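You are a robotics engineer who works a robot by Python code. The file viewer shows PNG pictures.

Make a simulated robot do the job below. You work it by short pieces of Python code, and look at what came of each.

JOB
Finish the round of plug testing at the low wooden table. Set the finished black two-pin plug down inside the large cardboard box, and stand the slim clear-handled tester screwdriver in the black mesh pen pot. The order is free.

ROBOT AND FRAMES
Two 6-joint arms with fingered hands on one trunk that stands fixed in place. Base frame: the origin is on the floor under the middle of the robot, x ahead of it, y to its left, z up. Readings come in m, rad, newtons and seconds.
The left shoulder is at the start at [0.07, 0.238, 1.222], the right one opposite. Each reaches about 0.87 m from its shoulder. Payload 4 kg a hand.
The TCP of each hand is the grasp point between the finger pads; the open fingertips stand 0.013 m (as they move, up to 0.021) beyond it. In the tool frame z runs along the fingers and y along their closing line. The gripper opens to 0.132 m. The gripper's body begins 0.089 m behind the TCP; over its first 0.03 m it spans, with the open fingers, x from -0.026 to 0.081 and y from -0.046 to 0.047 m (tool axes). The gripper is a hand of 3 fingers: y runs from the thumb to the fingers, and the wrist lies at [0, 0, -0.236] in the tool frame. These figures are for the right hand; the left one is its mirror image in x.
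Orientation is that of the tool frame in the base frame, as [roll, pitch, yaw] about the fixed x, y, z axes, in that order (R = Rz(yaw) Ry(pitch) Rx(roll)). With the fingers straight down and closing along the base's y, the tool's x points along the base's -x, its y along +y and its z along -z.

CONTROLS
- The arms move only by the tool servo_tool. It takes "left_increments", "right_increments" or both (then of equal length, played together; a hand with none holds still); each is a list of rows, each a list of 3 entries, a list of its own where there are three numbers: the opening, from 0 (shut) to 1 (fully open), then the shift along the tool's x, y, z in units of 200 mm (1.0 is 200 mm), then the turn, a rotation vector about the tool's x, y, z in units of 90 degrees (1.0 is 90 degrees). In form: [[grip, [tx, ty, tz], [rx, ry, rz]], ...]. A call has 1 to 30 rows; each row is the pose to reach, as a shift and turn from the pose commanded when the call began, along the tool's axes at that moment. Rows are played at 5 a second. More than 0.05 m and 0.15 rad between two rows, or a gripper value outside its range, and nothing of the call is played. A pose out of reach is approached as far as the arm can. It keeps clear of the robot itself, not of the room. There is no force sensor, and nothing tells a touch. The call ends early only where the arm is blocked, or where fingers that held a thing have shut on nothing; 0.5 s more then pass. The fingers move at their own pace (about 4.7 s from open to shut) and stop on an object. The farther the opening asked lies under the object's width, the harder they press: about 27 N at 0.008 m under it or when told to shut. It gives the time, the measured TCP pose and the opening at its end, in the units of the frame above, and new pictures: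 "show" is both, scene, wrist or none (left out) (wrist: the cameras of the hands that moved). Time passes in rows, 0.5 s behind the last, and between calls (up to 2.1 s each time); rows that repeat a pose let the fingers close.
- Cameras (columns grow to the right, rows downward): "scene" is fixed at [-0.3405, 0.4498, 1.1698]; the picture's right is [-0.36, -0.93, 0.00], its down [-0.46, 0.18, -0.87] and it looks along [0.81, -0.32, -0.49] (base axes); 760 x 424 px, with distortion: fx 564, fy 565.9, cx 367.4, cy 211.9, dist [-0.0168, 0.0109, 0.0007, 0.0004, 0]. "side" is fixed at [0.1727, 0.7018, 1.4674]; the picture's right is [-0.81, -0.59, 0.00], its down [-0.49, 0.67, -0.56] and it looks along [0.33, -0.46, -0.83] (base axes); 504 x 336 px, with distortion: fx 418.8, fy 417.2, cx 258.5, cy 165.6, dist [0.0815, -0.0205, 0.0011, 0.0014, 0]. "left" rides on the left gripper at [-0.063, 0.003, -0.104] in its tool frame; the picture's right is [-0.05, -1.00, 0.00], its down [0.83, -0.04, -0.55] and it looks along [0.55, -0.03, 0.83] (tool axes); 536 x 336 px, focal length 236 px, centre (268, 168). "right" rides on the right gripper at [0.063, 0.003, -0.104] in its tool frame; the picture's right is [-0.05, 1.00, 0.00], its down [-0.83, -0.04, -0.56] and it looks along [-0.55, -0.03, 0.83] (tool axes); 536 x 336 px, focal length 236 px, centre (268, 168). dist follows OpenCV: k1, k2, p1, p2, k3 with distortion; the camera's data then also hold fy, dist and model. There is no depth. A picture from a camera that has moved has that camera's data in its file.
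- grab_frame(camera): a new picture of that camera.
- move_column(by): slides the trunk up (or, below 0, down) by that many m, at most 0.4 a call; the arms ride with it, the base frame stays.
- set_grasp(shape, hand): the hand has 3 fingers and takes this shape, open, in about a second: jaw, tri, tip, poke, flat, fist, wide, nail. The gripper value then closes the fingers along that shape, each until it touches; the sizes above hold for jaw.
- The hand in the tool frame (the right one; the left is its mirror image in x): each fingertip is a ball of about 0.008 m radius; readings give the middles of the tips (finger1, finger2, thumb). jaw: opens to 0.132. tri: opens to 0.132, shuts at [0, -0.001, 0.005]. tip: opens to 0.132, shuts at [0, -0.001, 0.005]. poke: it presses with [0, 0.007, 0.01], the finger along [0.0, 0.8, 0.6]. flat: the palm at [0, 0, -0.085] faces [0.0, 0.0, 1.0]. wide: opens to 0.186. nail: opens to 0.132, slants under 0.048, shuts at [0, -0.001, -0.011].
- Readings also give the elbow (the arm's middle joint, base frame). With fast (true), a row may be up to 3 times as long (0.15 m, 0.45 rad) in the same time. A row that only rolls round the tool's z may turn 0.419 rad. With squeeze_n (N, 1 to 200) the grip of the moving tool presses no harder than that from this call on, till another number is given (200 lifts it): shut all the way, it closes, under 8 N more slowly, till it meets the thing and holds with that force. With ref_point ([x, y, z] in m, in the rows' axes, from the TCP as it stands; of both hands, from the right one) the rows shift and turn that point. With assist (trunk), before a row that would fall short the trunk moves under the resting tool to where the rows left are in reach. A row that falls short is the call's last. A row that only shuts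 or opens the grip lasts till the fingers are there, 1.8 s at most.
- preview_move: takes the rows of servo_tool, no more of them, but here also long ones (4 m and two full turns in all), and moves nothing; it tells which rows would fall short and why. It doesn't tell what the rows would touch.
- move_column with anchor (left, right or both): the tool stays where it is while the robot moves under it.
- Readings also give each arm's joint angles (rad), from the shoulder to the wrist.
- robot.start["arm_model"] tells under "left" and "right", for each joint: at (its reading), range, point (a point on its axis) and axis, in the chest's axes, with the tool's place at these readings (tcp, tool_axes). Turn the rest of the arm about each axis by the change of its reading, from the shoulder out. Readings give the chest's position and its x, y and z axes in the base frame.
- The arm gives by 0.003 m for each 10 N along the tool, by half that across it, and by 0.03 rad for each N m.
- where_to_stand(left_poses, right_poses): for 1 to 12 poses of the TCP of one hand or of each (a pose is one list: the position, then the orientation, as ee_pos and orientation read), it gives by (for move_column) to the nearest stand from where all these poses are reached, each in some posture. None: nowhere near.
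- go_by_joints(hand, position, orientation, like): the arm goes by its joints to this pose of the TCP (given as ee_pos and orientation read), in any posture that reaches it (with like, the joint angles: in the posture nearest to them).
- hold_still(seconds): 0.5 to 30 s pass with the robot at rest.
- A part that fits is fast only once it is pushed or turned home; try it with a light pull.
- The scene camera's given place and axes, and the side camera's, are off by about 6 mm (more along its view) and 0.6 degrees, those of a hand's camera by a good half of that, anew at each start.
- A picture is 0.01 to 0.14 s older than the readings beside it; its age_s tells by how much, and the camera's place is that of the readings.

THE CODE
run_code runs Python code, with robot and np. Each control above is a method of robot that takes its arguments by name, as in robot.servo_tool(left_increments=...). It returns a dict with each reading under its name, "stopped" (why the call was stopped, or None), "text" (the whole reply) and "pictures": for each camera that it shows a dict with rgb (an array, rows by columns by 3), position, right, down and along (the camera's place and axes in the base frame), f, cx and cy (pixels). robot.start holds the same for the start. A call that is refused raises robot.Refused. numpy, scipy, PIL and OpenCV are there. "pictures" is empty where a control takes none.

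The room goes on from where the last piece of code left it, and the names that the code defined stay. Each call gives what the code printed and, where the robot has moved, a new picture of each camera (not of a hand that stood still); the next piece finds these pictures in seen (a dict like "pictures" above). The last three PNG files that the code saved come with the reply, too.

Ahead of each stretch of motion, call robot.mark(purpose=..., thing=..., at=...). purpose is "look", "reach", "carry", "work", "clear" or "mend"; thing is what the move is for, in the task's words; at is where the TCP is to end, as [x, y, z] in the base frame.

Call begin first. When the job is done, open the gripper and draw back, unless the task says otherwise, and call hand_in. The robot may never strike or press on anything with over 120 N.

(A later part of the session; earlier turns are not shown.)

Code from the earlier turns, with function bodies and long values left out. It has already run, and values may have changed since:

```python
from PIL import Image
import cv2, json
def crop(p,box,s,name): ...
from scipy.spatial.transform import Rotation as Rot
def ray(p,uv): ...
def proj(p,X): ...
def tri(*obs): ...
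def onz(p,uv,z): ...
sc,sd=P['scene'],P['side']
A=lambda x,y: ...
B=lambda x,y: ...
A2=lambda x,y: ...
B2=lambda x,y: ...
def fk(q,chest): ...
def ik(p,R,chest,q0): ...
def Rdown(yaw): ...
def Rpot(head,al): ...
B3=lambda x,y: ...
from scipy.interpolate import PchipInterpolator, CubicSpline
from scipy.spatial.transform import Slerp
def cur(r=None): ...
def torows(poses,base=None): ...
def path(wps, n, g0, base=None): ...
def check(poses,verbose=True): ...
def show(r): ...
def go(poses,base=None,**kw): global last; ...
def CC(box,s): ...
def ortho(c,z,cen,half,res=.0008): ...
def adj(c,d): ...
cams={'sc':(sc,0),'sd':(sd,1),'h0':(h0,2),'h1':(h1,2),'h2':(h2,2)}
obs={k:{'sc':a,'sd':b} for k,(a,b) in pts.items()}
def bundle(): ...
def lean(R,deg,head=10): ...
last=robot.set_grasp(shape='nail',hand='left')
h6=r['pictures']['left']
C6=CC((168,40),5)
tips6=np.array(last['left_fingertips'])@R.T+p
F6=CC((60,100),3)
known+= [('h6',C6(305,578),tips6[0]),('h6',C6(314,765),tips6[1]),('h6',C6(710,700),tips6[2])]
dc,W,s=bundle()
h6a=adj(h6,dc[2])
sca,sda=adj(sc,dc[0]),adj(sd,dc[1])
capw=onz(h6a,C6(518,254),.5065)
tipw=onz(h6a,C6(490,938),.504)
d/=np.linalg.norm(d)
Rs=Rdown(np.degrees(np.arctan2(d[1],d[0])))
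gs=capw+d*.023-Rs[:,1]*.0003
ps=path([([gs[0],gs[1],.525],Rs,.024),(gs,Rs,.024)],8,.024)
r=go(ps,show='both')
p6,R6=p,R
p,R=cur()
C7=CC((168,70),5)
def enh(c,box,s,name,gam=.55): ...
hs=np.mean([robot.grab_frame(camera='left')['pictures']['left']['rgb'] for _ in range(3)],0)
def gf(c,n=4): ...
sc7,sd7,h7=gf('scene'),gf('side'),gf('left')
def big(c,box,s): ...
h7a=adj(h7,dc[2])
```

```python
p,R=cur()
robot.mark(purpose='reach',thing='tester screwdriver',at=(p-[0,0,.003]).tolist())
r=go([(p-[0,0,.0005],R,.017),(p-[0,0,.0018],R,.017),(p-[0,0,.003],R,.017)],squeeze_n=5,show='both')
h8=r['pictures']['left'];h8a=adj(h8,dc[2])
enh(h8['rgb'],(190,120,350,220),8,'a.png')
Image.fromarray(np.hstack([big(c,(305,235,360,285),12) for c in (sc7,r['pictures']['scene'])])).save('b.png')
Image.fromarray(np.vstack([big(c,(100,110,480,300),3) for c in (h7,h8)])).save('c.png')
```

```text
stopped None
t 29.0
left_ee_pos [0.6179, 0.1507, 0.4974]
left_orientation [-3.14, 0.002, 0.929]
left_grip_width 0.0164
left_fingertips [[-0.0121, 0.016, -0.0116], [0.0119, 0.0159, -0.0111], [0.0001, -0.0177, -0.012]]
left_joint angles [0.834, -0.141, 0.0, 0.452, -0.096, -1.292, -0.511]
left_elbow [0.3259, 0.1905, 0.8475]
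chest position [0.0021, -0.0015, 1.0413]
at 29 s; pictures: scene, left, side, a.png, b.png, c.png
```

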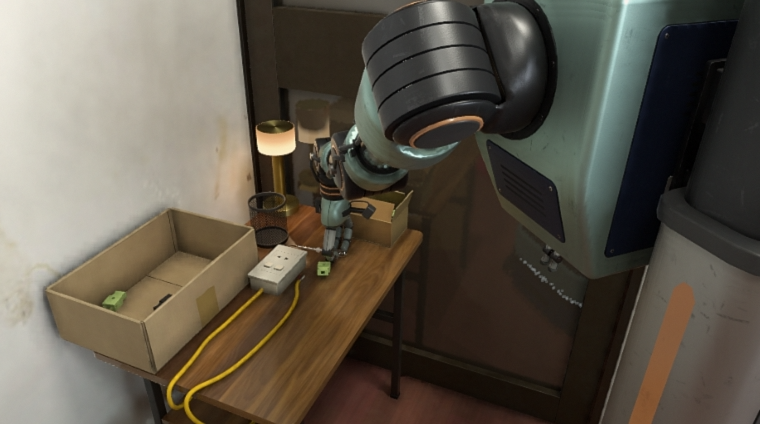

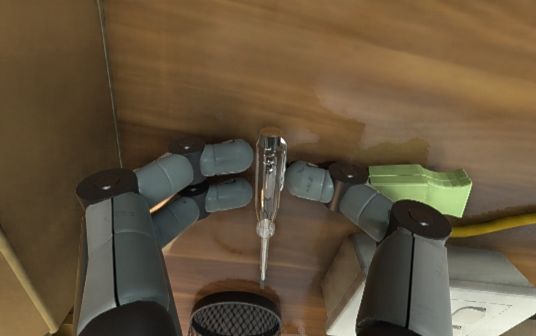

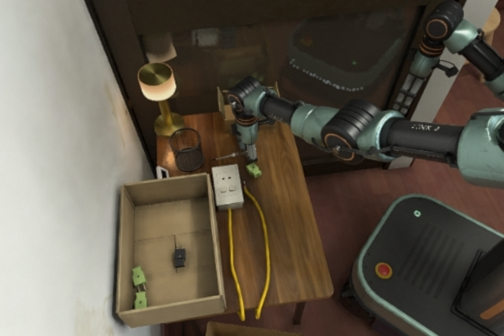

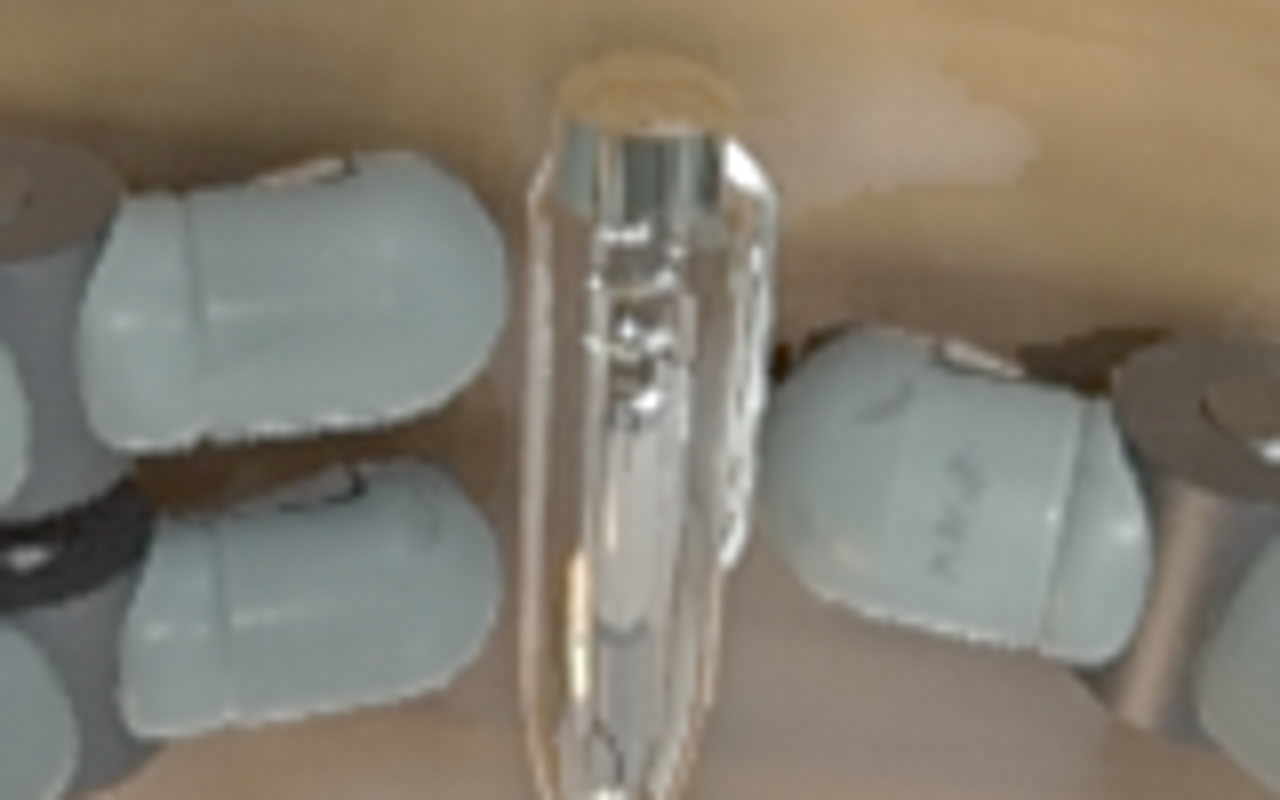

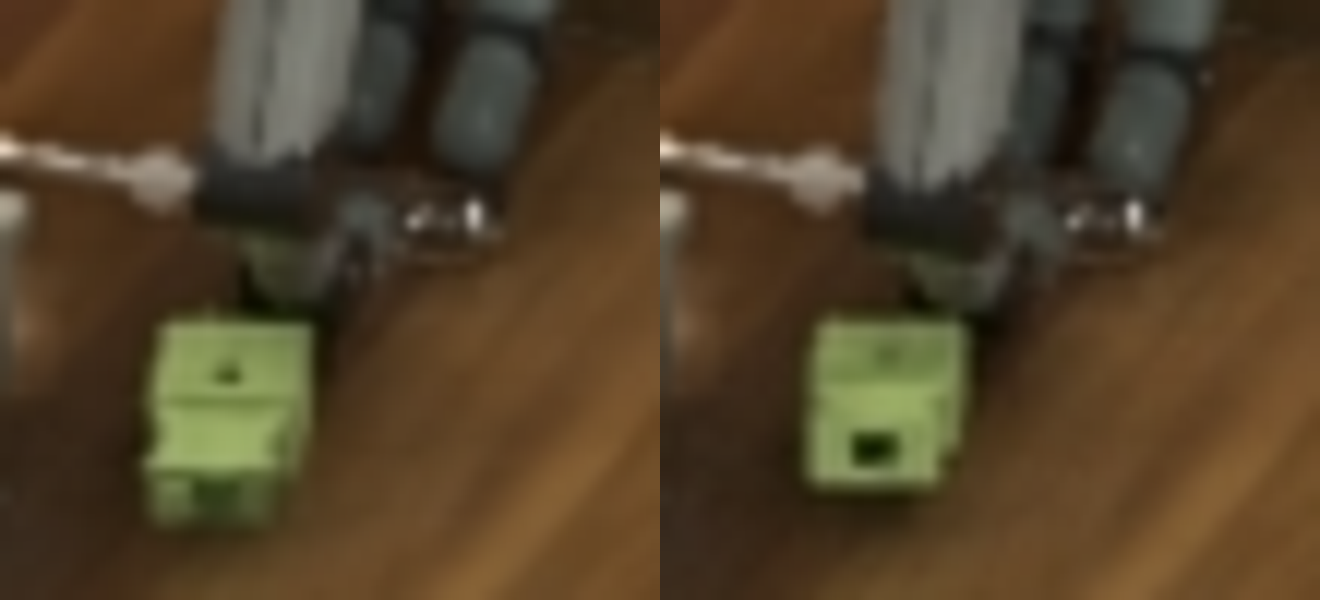

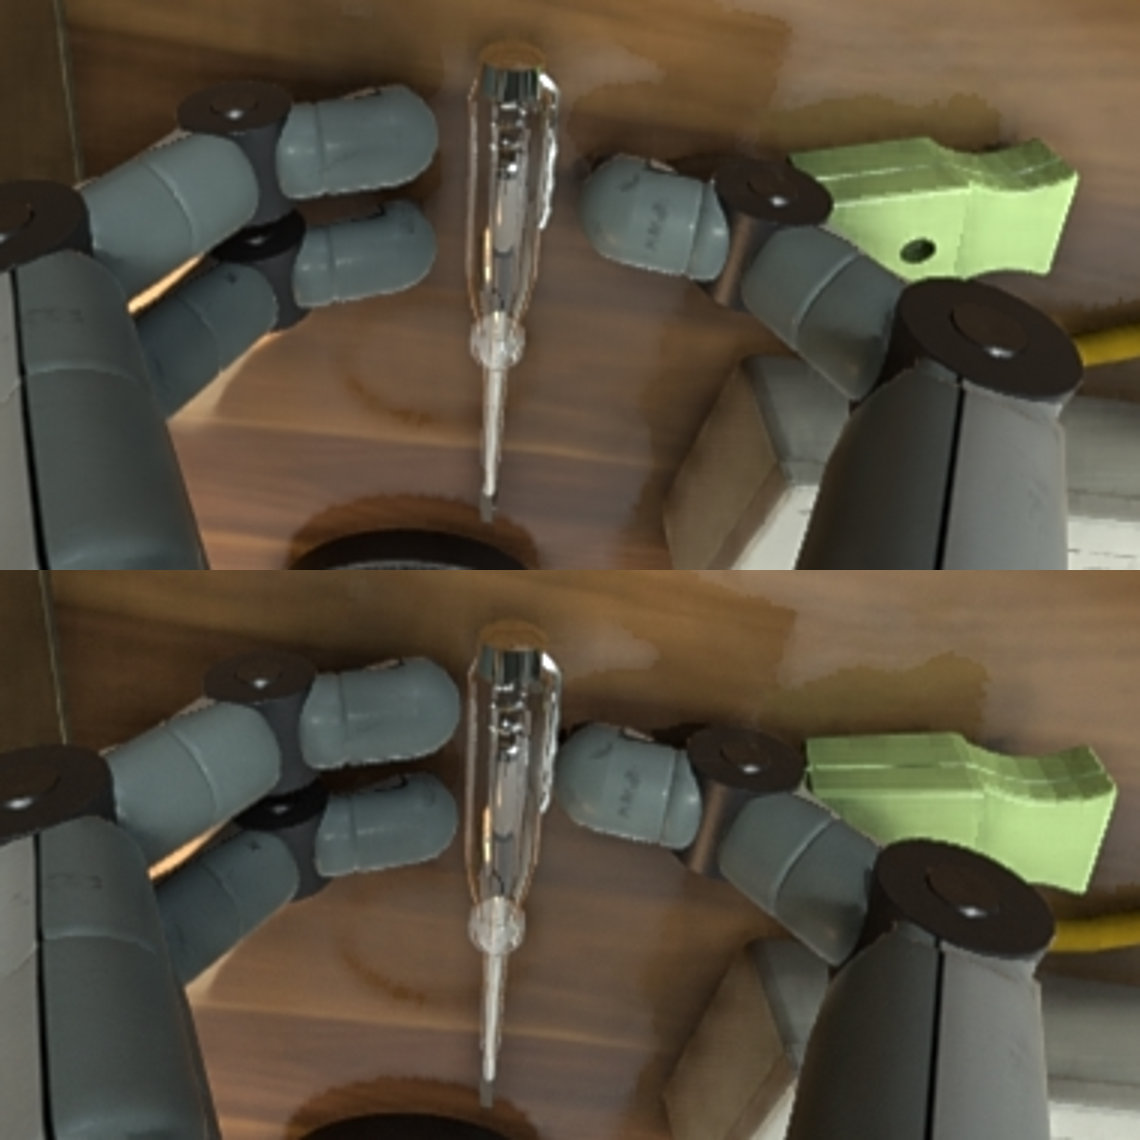

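```python
p,R=cur()
r=go([(p,R,0)],squeeze_n=5,show='both')
h9=r['pictures']['left']
enh(h9['rgb'],(190,120,350,220),8,'a.png')
Image.fromarray(np.vstack([big(c,(100,110,480,300),3) for c in (h8,h9)])).save('c.png')
```

```text
stopped None
t 29.9
left_ee_pos [0.6183, 0.1508, 0.4969]
left_orientation [3.14, 0.002, 0.929]
left_grip_width 0.0107
left_fingertips [[-0.0122, 0.0134, -0.011], [0.0123, 0.0132, -0.0106], [0.0, -0.0138, -0.0125]]
left_joint angles [0.833, -0.141, 0.0, 0.454, -0.096, -1.29, -0.511]
left_elbow [0.3233, 0.1952, 0.8503]
chest position [0.0022, -0.0014, 1.0413]
at 30 s; pictures: scene, left, side, a.png, c.png
```

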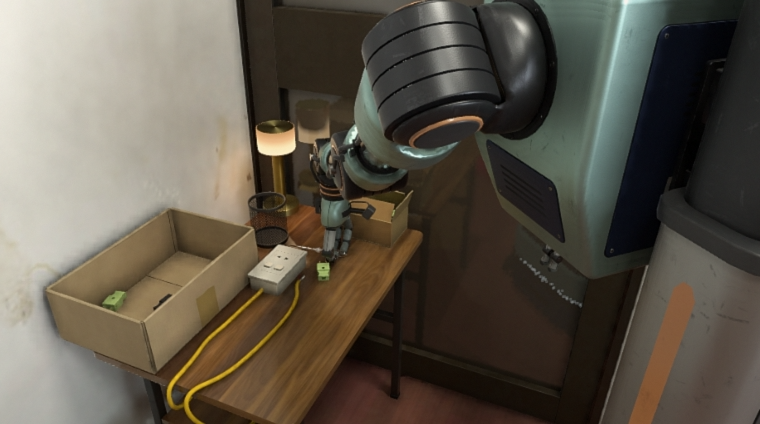

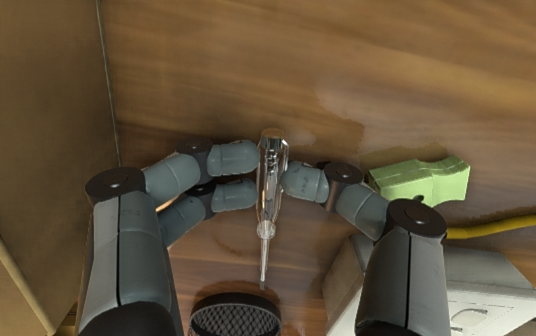

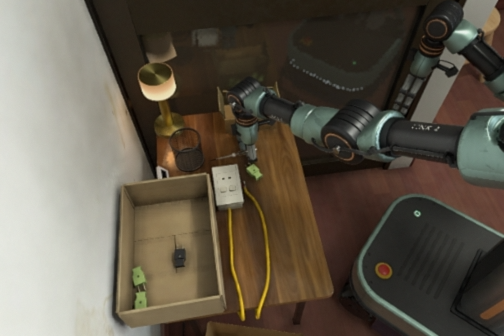

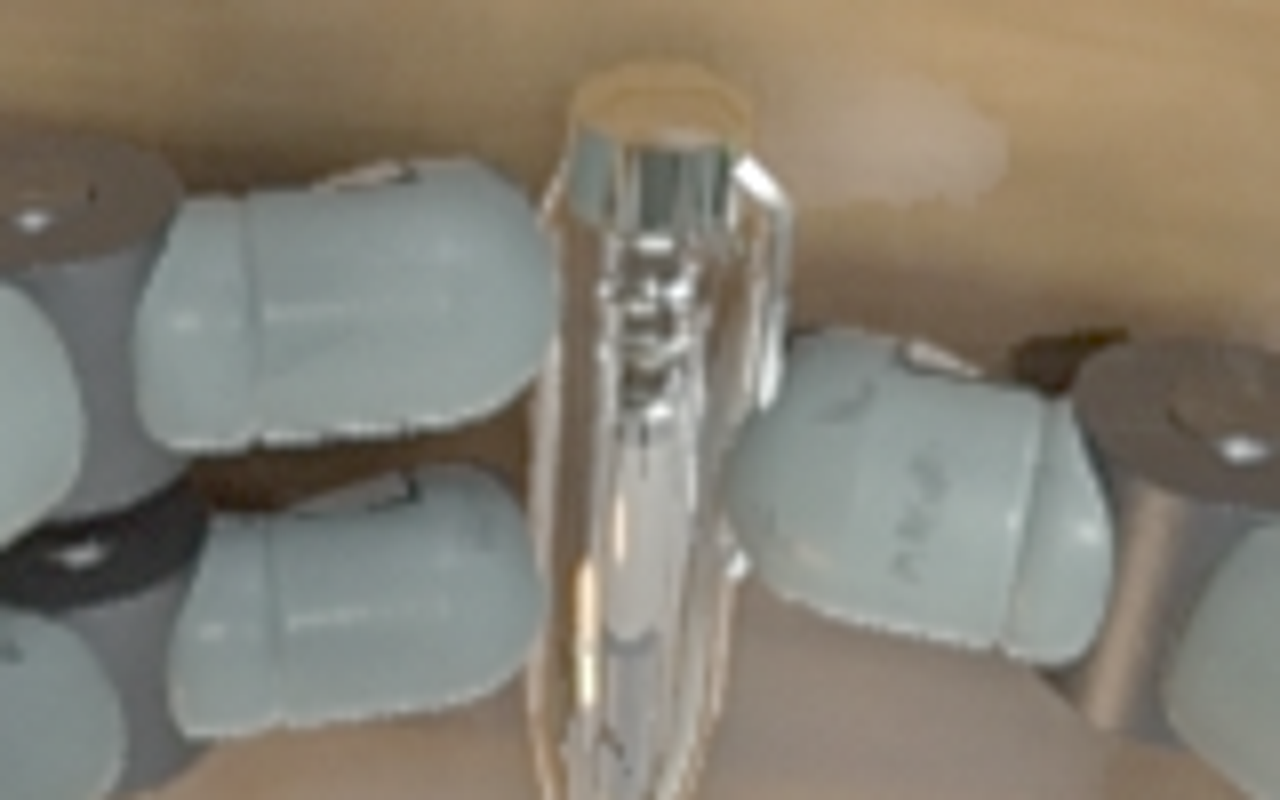

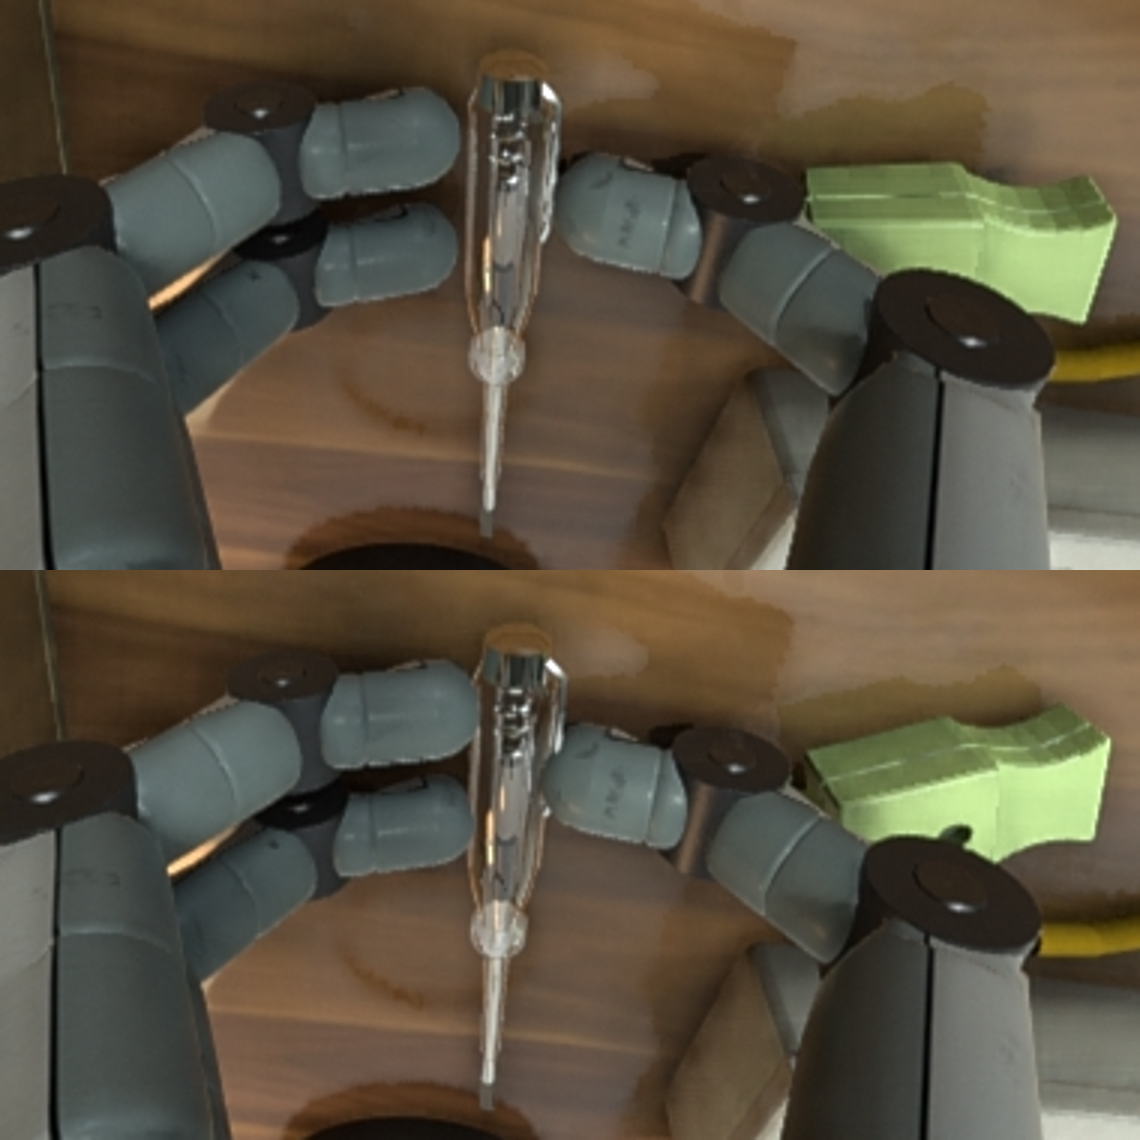

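```python
p,R=cur()
robot.mark(purpose='carry',thing='tester screwdriver',at=(p+[0,0,.056]).tolist())
r=go([(p+[0,0,.008*i],R,0) for i in range(1,8)],show='both')
h10=r['pictures']['left'];sc10,sd10=gf('scene'),gf('side')
Image.fromarray(np.hstack([big(c,(220,110,320,300),6) for c in (h9,h10)])).save('a.png')
Image.fromarray(np.vstack([np.hstack([big(c,(280,205,360,285),8) for c in (sc,sc10)]),np.hstack([big(c,(200,110,280,190),8) for c in (sd,sd10)])])).save('b.png')
```

```text
stopped None
t 31.7
left_ee_pos [0.6175, 0.1499, 0.5512]
left_orientation [3.14, 0.002, 0.929]
left_grip_width 0.0099
left_fingertips [[-0.012, 0.0121, -0.011], [0.0122, 0.0119, -0.0112], [0.0, -0.0138, -0.0125]]
left_joint angles [0.726, -0.157, 0.0, 0.824, -0.113, -1.552, -0.538]
left_elbow [0.3013, 0.1894, 0.8243]
chest position [0.0022, -0.0014, 1.0413]
at 32 s; pictures: scene, left, side, a.png, b.png
```

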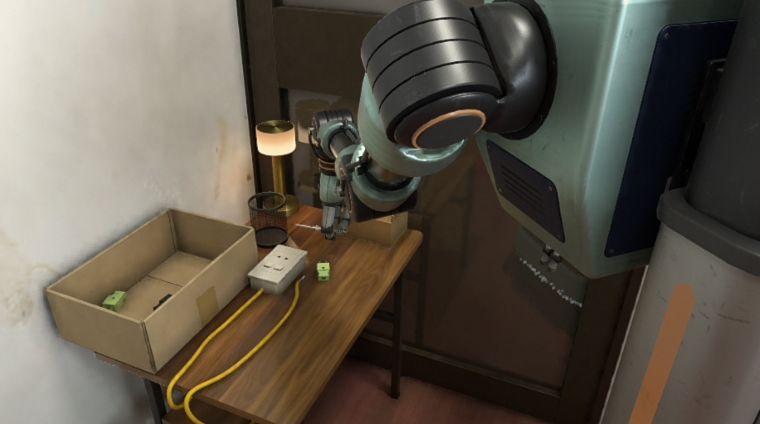

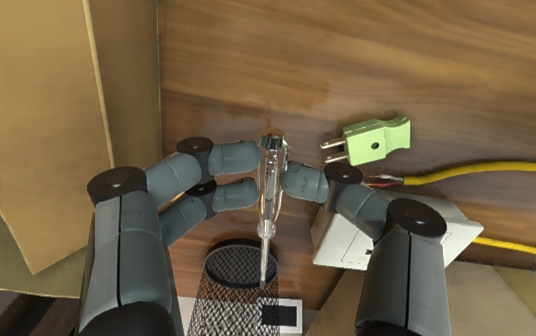

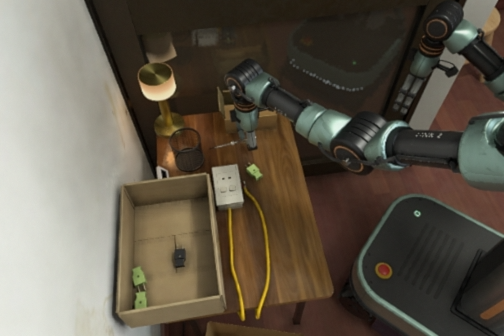

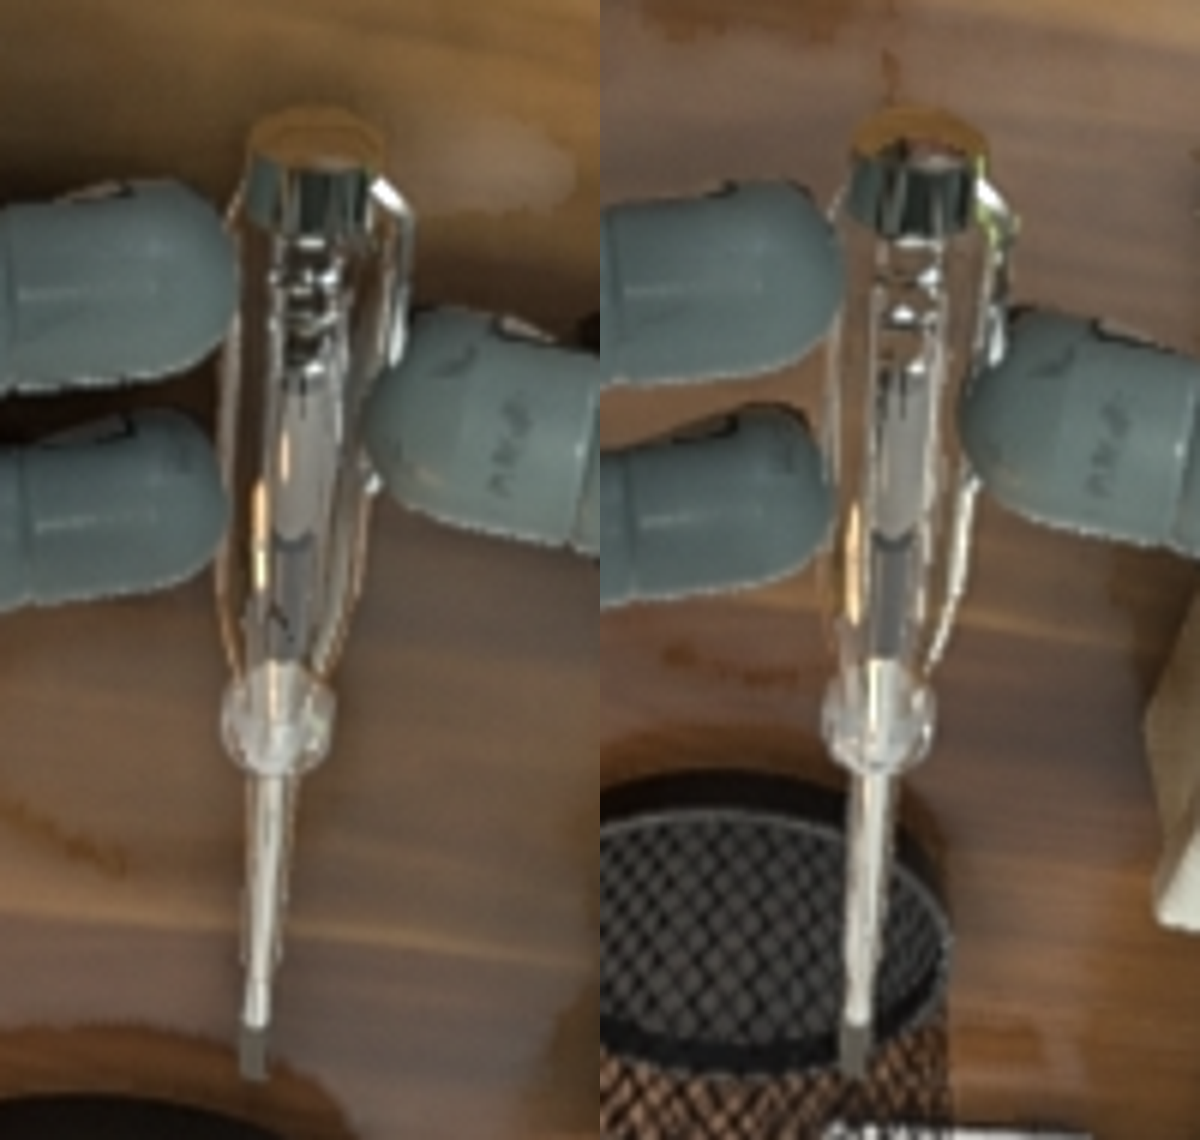

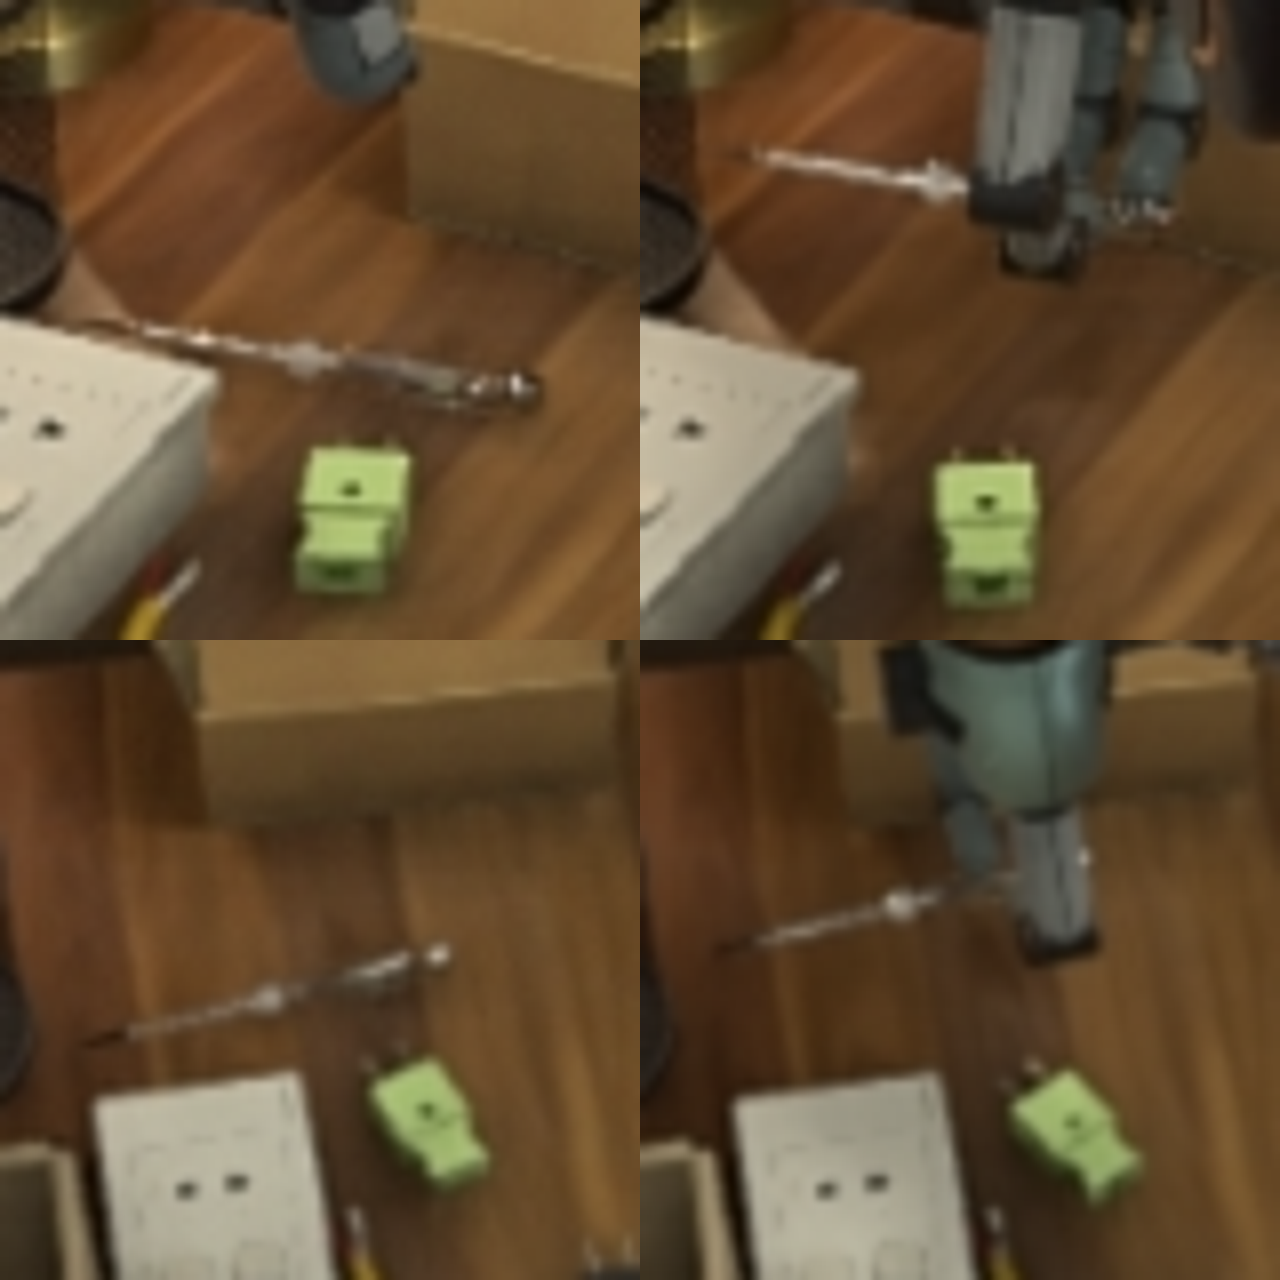

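```python
p,R=cur();h10a=adj(h10,dc[2])
G=CC((220,110),6);Gs=CC((280,205),8);Gd=CC((200,110),8)
Xt,e=tri((h10a,G(254,1078)),(sca,Gs(718-640,152)),(sda,Gd(716-640,951-640)));tipT=R.T@(Xt-p);print('tip',tipT,e)
Xc,e=tri((h10a,G(280,722)),(sca,Gs(938-640,182)),(sda,Gd(900-640,906-640)));colT=R.T@(Xc-p);print('collar',colT,e)
th=np.linspace(0,2*np.pi,90)
def circ(c,rad,z):return np.stack([c[0]+rad*np.cos(th),c[1]+rad*np.sin(th),np.full_like(th,z)],1)
def over(c,ca,box,s,curves):
    im=big(c,box,s).copy()
    for cu in curves:
        for u in (proj(ca,cu)+.5-box[:2])*s-.5: cv2.circle(im,tuple(int(round(x)) for x in u),1,(0,255,0),-1)
    return im
pc=np.array([.7345,.268]);cv=[circ(pc,.04,.5955),circ(pc,.04,.507)]
Image.fromarray(np.hstack([over(sc10,sca,(240,185,300,255),9,cv),over(sd10,sda,(160,115,220,185),9,cv)])).save('a.png')
Image.fromarray(over(h10,h10a,(170,210,330,336),6,cv)).save('b.png')
# finger joints in the tool frame, from their discs in the hand picture
def onx(uv,x):
    o,v=ray(h10a,uv);o=R.T@(o-p);v=R.T@v;return o+v*(x-o[0])/v[0]
print(onx((193,147),-.022),onx((114,183),-.026),onx((343,173),-.01),onx((417,217),-.012))
```

```text
tip [ 0.107   0.0014 -0.0103] [0.0023, 0.0021, 0.0013]
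collar [ 0.0436  0.0014 -0.0098] [0.0005, 0.0005, 0.0008]
[-0.022   0.0348 -0.0254] [-0.026   0.0495 -0.0559] [-0.01   -0.0312 -0.023 ] [-0.012  -0.0492 -0.052 ]
at 32 s; pictures: a.png, b.png
```

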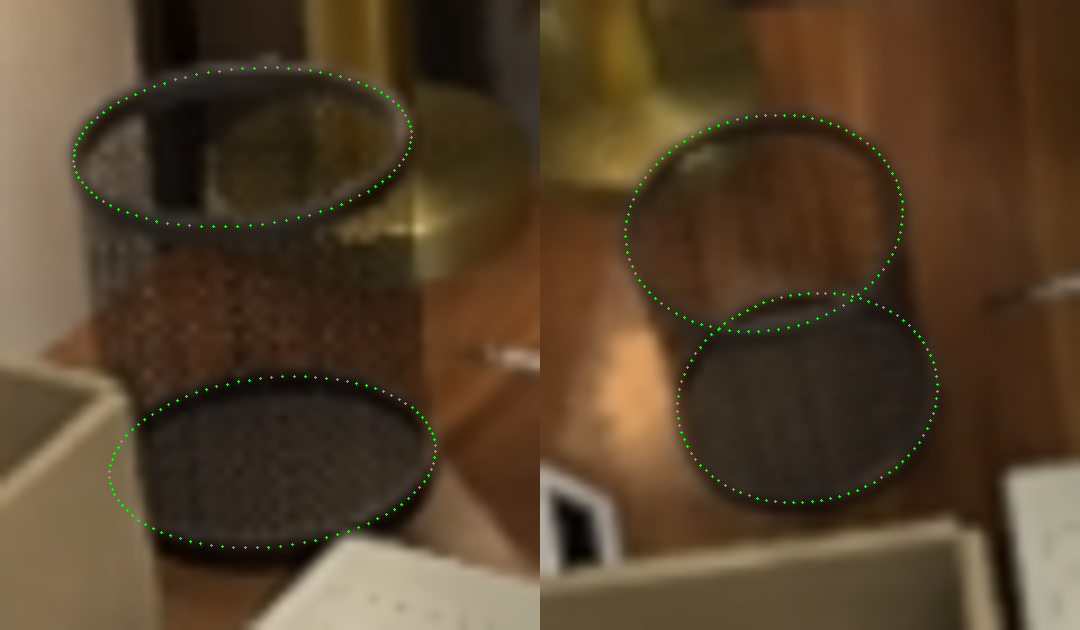

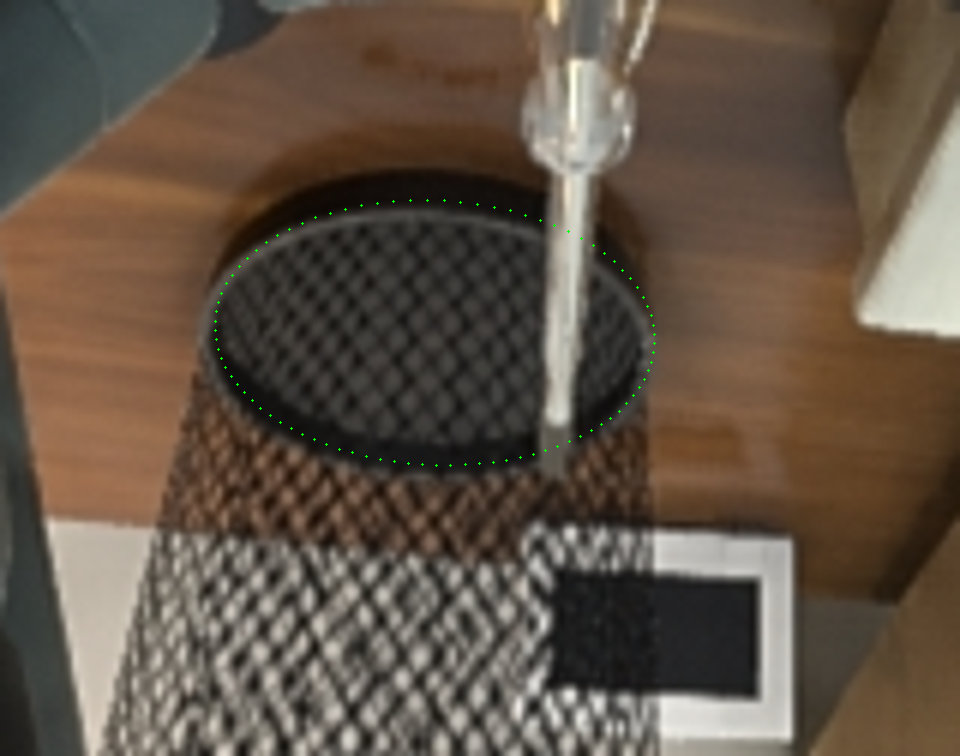

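```python
pc=np.array([.7355,.268,0]);tipT=np.array([.111,.001,-.008]);rim=circ(pc,.039,.5955)
def handpts(o):
    t=o/2+.008;out=[]
    for ch in ([(.012,t,-.011),(.013,t+.021,-.023),(.015,t*.7+.041,-.054),(.016,.033,-.09)],[(0,-t,-.012),(0,-t-.018,-.023),(0,-t*.7-.04,-.052),(0,-.033,-.09)]):
        for (a,b),rad in zip(zip(ch,ch[1:]),(.0095,.011,.012)):
            out+=[np.r_[np.array(a)*(1-s)+np.array(b)*s,rad] for s in np.linspace(0,1,8)]
    return np.array(out)
def clear(pT,RT,o):
    H=handpts(o);X=H[:,:3]@RT.T+pT
    return (np.linalg.norm(X[:,None]-rim[None],axis=2).min(1)-H[:,3]-.0025).min()
hd=5;hv=np.array([np.cos(np.radians(hd)),np.sin(np.radians(hd)),0])
for al in (10,15,20,25):
    for off in (-.02,-.012,-.005):
        RT=Rpot(hd,al)
        for z in np.arange(.504,.54,.001):
            pT=pc+hv*off+[0,0,z]-RT@tipT
            if min(clear(pT,RT,.01),clear(pT,RT,.03))>.003:break
        print(al,off,'tip z',round(z,3),'axis at rim',round(off+(.597-z)*np.tan(np.radians(al)),3))
RT=Rpot(hd,20)
t0=p+R@tipT;y0=np.degrees(last['left_orientation'][2]);t1=pc+hv*.004+[0,0,.618]
n=18;tt=np.arange(1,n+1)/n;ss=.25*tt+.75*(3*tt**2-2*tt**3)
ft=PchipInterpolator([0,.3,.6,1],[t0,t0+[-.002,0,.052],[.705,.25,.632],t1])
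ps=[]
for s_ in ss:
    a=np.interp(s_,[0,.12,1],[0,.05,1]);Rk=Rpot(y0+(hd-y0)*a,90-70*a);ps.append((ft(s_)-Rk@tipT,Rk,0))
check(ps);print([(round(float(np.linalg.norm((ft(s_)-pc)[:2])),3),round(float(ft(s_)[2]),3)) for s_ in ss])
print(robot.preview_move(left_increments=torows(ps))['text'])
```

```text
10 -0.02 tip z 0.513 axis at rim -0.005
10 -0.012 tip z 0.513 axis at rim 0.003
10 -0.005 tip z 0.513 axis at rim 0.01
15 -0.02 tip z 0.513 axis at rim 0.003
15 -0.012 tip z 0.513 axis at rim 0.011
15 -0.005 tip z 0.513 axis at rim 0.018
20 -0.02 tip z 0.515 axis at rim 0.01
20 -0.012 tip z 0.515 axis at rim 0.018
20 -0.005 tip z 0.516 axis at rim 0.024
25 -0.02 tip z 0.517 axis at rim 0.017
25 -0.012 tip z 0.519 axis at rim 0.024
25 -0.005 tip z 0.52 axis at rim 0.031
[0.7523 0.3261 0.5567] 0 step 0.222 3.134 [ 1.09  0.12  0.19  0.05 -1.06  2.37] 0.0627
[0.7529 0.3254 0.5657] 0 step 0.009 0.02 [ 1.1   0.12  0.19  0.03 -1.07  2.37] 0.0589
[0.7538 0.3244 0.5772] 0 step 0.012 0.027 [ 1.12  0.11  0.19  0.01 -1.09  2.36] 0.0543
[0.7564 0.3218 0.5929] 0 step 0.016 0.062 [ 1.14  0.1   0.19 -0.03 -1.1   2.35] 0.0467
[0.7603 0.3172 0.6118] 0 step 0.02 0.097 [ 1.16  0.08  0.19 -0.09 -1.09  2.33] 0.036
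[0.7638 0.3114 0.6304] 0 step 0.02 0.107 [ 1.19  0.05  0.19 -0.16 -1.09  2.32] 0.0239
[0.7674 0.3049 0.6479] 0 step 0.019 0.115 [ 1.2   0.03  0.19 -0.23 -1.07  2.3 ] 0.0112
[0.7735 0.2995 0.6653] 0 step 0.019 0.119 [ 1.17  0.01  0.29 -0.29 -1.08  2.26] 0.0
[0.7803 0.2948 0.6812] 0 step 0.018 0.122 [ 0.99 -0.01  0.64 -0.31 -1.16  2.18] 0.0
[0.7858 0.2901 0.6938] 0 step 0.015 0.122 [ 0.89 -0.02  0.82 -0.34 -1.13  2.11] 0.0
[0.7884 0.2851 0.7027] 0 step 0.011 0.119 [ 0.81 -0.03  0.96 -0.34 -1.07  2.04] 0.0
[0.7896 0.2806 0.7099] 0 step 0.009 0.115 [ 0.73 -0.03  1.06 -0.34 -1.    1.98] 0.0
[0.7898 0.2771 0.7152] 0 step 0.006 0.107 [ 0.66 -0.02  1.15 -0.31 -0.91  1.93] 0.0
[0.7891 0.2745 0.7186] 0 step 0.004 0.097 [ 0.61 -0.01  1.2  -0.28 -0.82  1.88] 0.0
[0.788  0.2728 0.7203] 0 step 0.003 0.085 [ 0.56  0.    1.24 -0.23 -0.73  1.83] 0.0
[0.7867 0.2718 0.7206] 0 step 0.002 0.07 [ 0.53  0.02  1.25 -0.18 -0.64  1.79] 0.0
[0.7856 0.2714 0.7202] 0 step 0.001 0.053 [ 0.5   0.03  1.26 -0.14 -0.58  1.75] 0.0
[0.7849 0.2713 0.7196] 0 step 0.001 0.033 [ 0.49  0.04  1.26 -0.11 -0.53  1.72] 0.0
[(0.059, 0.564), (0.06, 0.571), (0.06, 0.58), (0.06, 0.59), (0.061, 0.6), (0.061, 0.609), (0.059, 0.616), (0.054, 0.623), (0.046, 0.629), (0.038, 0.632), (0.031, 0.632), (0.024, 0.631), (0.018, 0.63), (0.012, 0.628), (0.007, 0.625), (0.002, 0.622), (0.002, 0.62), (0.004, 0.618)]
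left hand would fall short: row 1, 2, 3, 4, 5, 6, 7, 8 (row 1: the arm is stretched; short by 0.152 m and 2.147 rad; another posture of the arm reaches the last pose; with assist the robot looks for a place from which the rows are in reach)
left fingertips at the last pose, as now bent (base frame): [[0.779, 0.282, 0.736], [0.77, 0.282, 0.713], [0.776, 0.256, 0.725]]
at 32 s; pictures: scene, side
```

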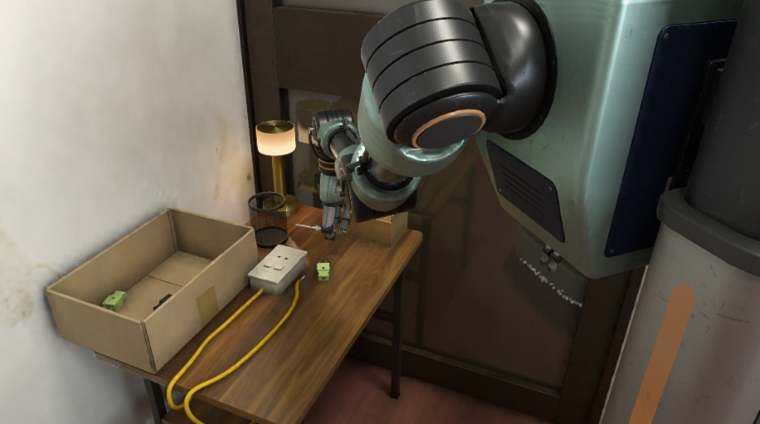

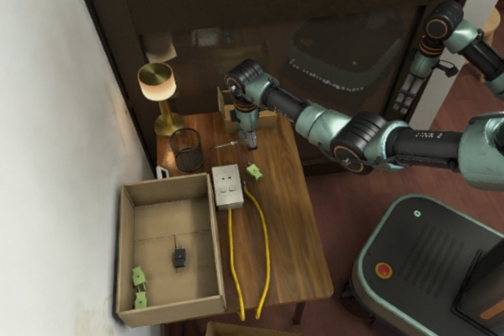

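```python
lamp,e=tri((sca,(274.5,126)),(sda,B3(272,323)));print('lamp top',lamp,e)
RT=Rpot(hd,18);t1=pc+hv*.002+[0,0,.62];pe=t1-RT@tipT
n=26;tt=np.arange(1,n+1)/n;ss=.35*tt+.65*(3*tt**2-2*tt**3)
fp=PchipInterpolator([0,.25,.6,1],[p,[.62,.165,.645],[.68,.235,.722],pe])
sl=Slerp([0,1],Rot.from_matrix([R,RT]));fa=PchipInterpolator([0,.12,.3,.9,1],[0,.05,.235,.91,1])
ps=[(fp(s_),sl(float(np.clip(fa(s_),0,1))).as_matrix(),0) for s_ in ss]
check(ps)
for pk,Rk,_ in ps:
    t=pk+Rk@tipT;H=handpts(.01);X=H[:,:3]@Rk.T+pk
    print('tip',t,'r',round(np.linalg.norm((t-pc)[:2]),3),'lamp',round(np.linalg.norm((X-lamp)[:,:2],axis=1).min()-.057,3))
print(robot.preview_move(left_increments=torows(ps))['text'])
```

```text
lamp top [0.8602 0.2121 0.7133] [0.0002, 0.0002]
[0.6175 0.15   0.5583] 0 step 0.007 0.009 [ 0.72 -0.15  0.84 -0.11 -1.57 -0.53] 0.0
[0.6176 0.1505 0.5676] 0 step 0.009 0.016 [ 0.71 -0.15  0.89 -0.1  -1.6  -0.53] 0.0
[0.6177 0.1514 0.5788] 0 step 0.011 0.026 [ 0.7  -0.15  0.95 -0.08 -1.63 -0.51] 0.0
[0.6179 0.1529 0.5914] 0 step 0.013 0.038 [ 0.69 -0.14  1.01 -0.06 -1.67 -0.49] 0.0
[0.6182 0.1551 0.605 ] 0 step 0.014 0.05 [ 0.67 -0.13  1.08 -0.03 -1.7  -0.46] 0.0
[0.6187 0.1579 0.6191] 0 step 0.014 0.078 [ 0.65 -0.11  1.16  0.03 -1.73 -0.41] 0.0
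[0.6193 0.1615 0.6331] 0 step 0.014 0.108 [ 0.62 -0.08  1.25  0.1  -1.74 -0.32] 0.0
[0.6201 0.1654 0.6463] 0 step 0.014 0.127 [ 0.58 -0.04  1.34  0.18 -1.74 -0.22] 0.0
[0.6228 0.1716 0.6598] 0 step 0.015 0.13 [ 0.55 -0.    1.42  0.26 -1.72 -0.11] 0.0
[0.6286 0.1807 0.6742] 0 step 0.018 0.129 [ 0.53  0.04  1.48  0.35 -1.68  0.01] 0.0
[0.6368 0.1921 0.6885] 0 step 0.02 0.137 [ 0.51  0.09  1.52  0.43 -1.63  0.12] 0.0
[0.647  0.2044 0.7016] 0 step 0.021 0.143 [ 0.49  0.15  1.56  0.5  -1.55  0.24] 0.0
[0.6582 0.2166 0.7122] 0 step 0.02 0.147 [ 0.47  0.19  1.58  0.56 -1.46  0.36] 0.0
[0.6696 0.2273 0.7193] 0 step 0.017 0.148 [ 0.45  0.22  1.59  0.59 -1.36  0.47] 0.0
[0.6803 0.2352 0.722 ] 0 step 0.014 0.147 [ 0.42  0.23  1.6   0.59 -1.25  0.59] 0.0
[0.6906 0.2413 0.7223] 0 step 0.012 0.143 [ 0.39  0.23  1.6   0.57 -1.13  0.7 ] 0.0
[0.7013 0.2469 0.7225] 0 step 0.012 0.137 [ 0.37  0.22  1.59  0.54 -1.03  0.81] 0.0
[0.712  0.2521 0.7227] 0 step 0.012 0.13 [ 0.36  0.2   1.57  0.48 -0.93  0.92] 0.0
[0.7228 0.2566 0.7228] 0 step 0.012 0.12 [ 0.36  0.18  1.55  0.42 -0.84  1.03] 0.0
[0.7332 0.2605 0.7229] 0 step 0.011 0.109 [ 0.36  0.15  1.51  0.34 -0.76  1.14] 0.0
[0.7433 0.2637 0.723 ] 0 step 0.011 0.098 [ 0.37  0.12  1.48  0.26 -0.69  1.25] 0.0
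[0.7526 0.2662 0.723 ] 0 step 0.01 0.085 [ 0.39  0.1   1.44  0.17 -0.63  1.37] 0.0
[0.7611 0.268  0.7231] 0 step 0.009 0.071 [ 0.41  0.08  1.39  0.09 -0.59  1.47] 0.0
[0.7685 0.2694 0.7231] 0 step 0.008 0.058 [ 0.43  0.06  1.36  0.01 -0.55  1.57] 0.0
[0.7746 0.2703 0.7231] 0 step 0.006 0.046 [ 0.44  0.05  1.32 -0.06 -0.52  1.66] 0.0
[0.7793 0.2708 0.7231] 0 step 0.005 0.035 [ 0.46  0.04  1.29 -0.12 -0.5   1.73] 0.0
tip [0.6841 0.2388 0.5659] r 0.059 lamp 0.152
tip [0.683  0.2402 0.5747] r 0.059 lamp 0.152
tip [0.6812 0.2425 0.5851] r 0.06 lamp 0.151
tip [0.6786 0.246  0.5965] r 0.061 lamp 0.149
tip [0.6752 0.2506 0.6085] r 0.063 lamp 0.148
tip [0.6697 0.2569 0.6197] r 0.067 lamp 0.146
tip [0.6619 0.2642 0.6292] r 0.074 lamp 0.144
tip [0.6525 0.2715 0.6366] r 0.083 lamp 0.144
tip [0.6448 0.2795 0.6437] r 0.091 lamp 0.143
tip [0.6404 0.289  0.6512] r 0.097 lamp 0.142
tip [0.6382 0.299  0.6577] r 0.102 lamp 0.14
tip [0.638  0.3082 0.6624] r 0.105 lamp 0.138
tip [0.6395 0.3153 0.6643] r 0.107 lamp 0.134
tip [0.6422 0.3191 0.6627] r 0.106 lamp 0.131
tip [0.6455 0.3186 0.657 ] r 0.103 lamp 0.128
tip [0.65   0.315  0.6495] r 0.098 lamp 0.124
tip [0.6564 0.3104 0.6428] r 0.09 lamp 0.117
tip [0.6645 0.305  0.6371] r 0.08 lamp 0.109
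tip [0.6739 0.2993 0.6323] r 0.069 lamp 0.099
tip [0.6842 0.2934 0.6286] r 0.057 lamp 0.089
tip [0.6949 0.2878 0.6257] r 0.045 lamp 0.079
tip [0.7054 0.2825 0.6236] r 0.033 lamp 0.07
tip [0.7153 0.2779 0.6221] r 0.022 lamp 0.062
tip [0.7242 0.274  0.6211] r 0.013 lamp 0.055
tip [0.7317 0.2707 0.6204] r 0.005 lamp 0.049
tip [0.7375 0.2682 0.62  ] r 0.002 lamp 0.045
every row is in reach
left fingertips at the last pose, as now bent (base frame): [[0.772, 0.282, 0.739], [0.765, 0.281, 0.716], [0.77, 0.256, 0.728]]
at 32 s; pictures: scene, side
```

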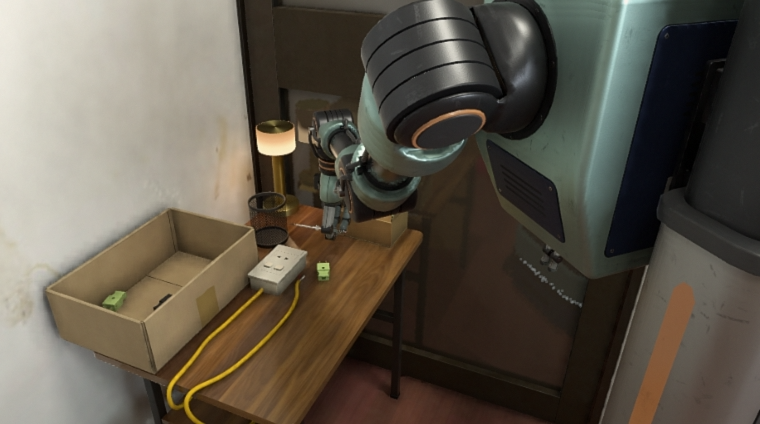

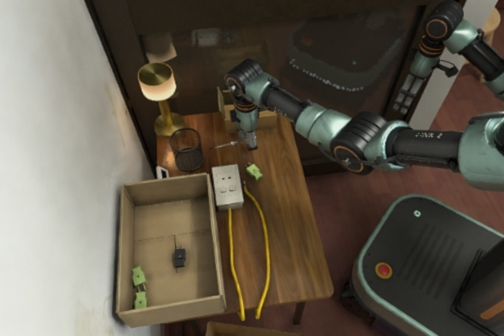

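```python
robot.mark(purpose='carry',thing='tester screwdriver',at=pe.tolist())
r=go(ps,show='both');h11=r['pictures']['left'];h11a=adj(h11,dc[2]);sc11,sd11=gf('scene'),gf('side')
p,R=cur();cv=[circ(pc,.04,.5955),np.array([p+R@tipT])]
Image.fromarray(over(h11,h11a,(170,110,370,336),5,cv)).save('a.png')
Image.fromarray(np.hstack([over(sc11,sca,(225,115,325,255),6,cv),over(sd11,sda,(135,70,235,210),6,cv)])).save('b.png')
```

```text
stopped None
t 37.3
left_ee_pos [0.7809, 0.27, 0.7233]
left_orientation [-3.126, 1.259, -3.046]
left_grip_width 0.0095
left_fingertips [[-0.012, 0.0121, -0.011], [0.0122, 0.0119, -0.0112], [0.0, -0.0138, -0.0125]]
left_joint angles [0.461, 0.033, 0.0, 1.3, -0.11, -0.506, 1.721]
left_elbow [0.2389, 0.247, 0.7674]
chest position [0.0021, -0.0011, 1.0413]
at 37 s; pictures: scene, left, side, a.png, b.png
```

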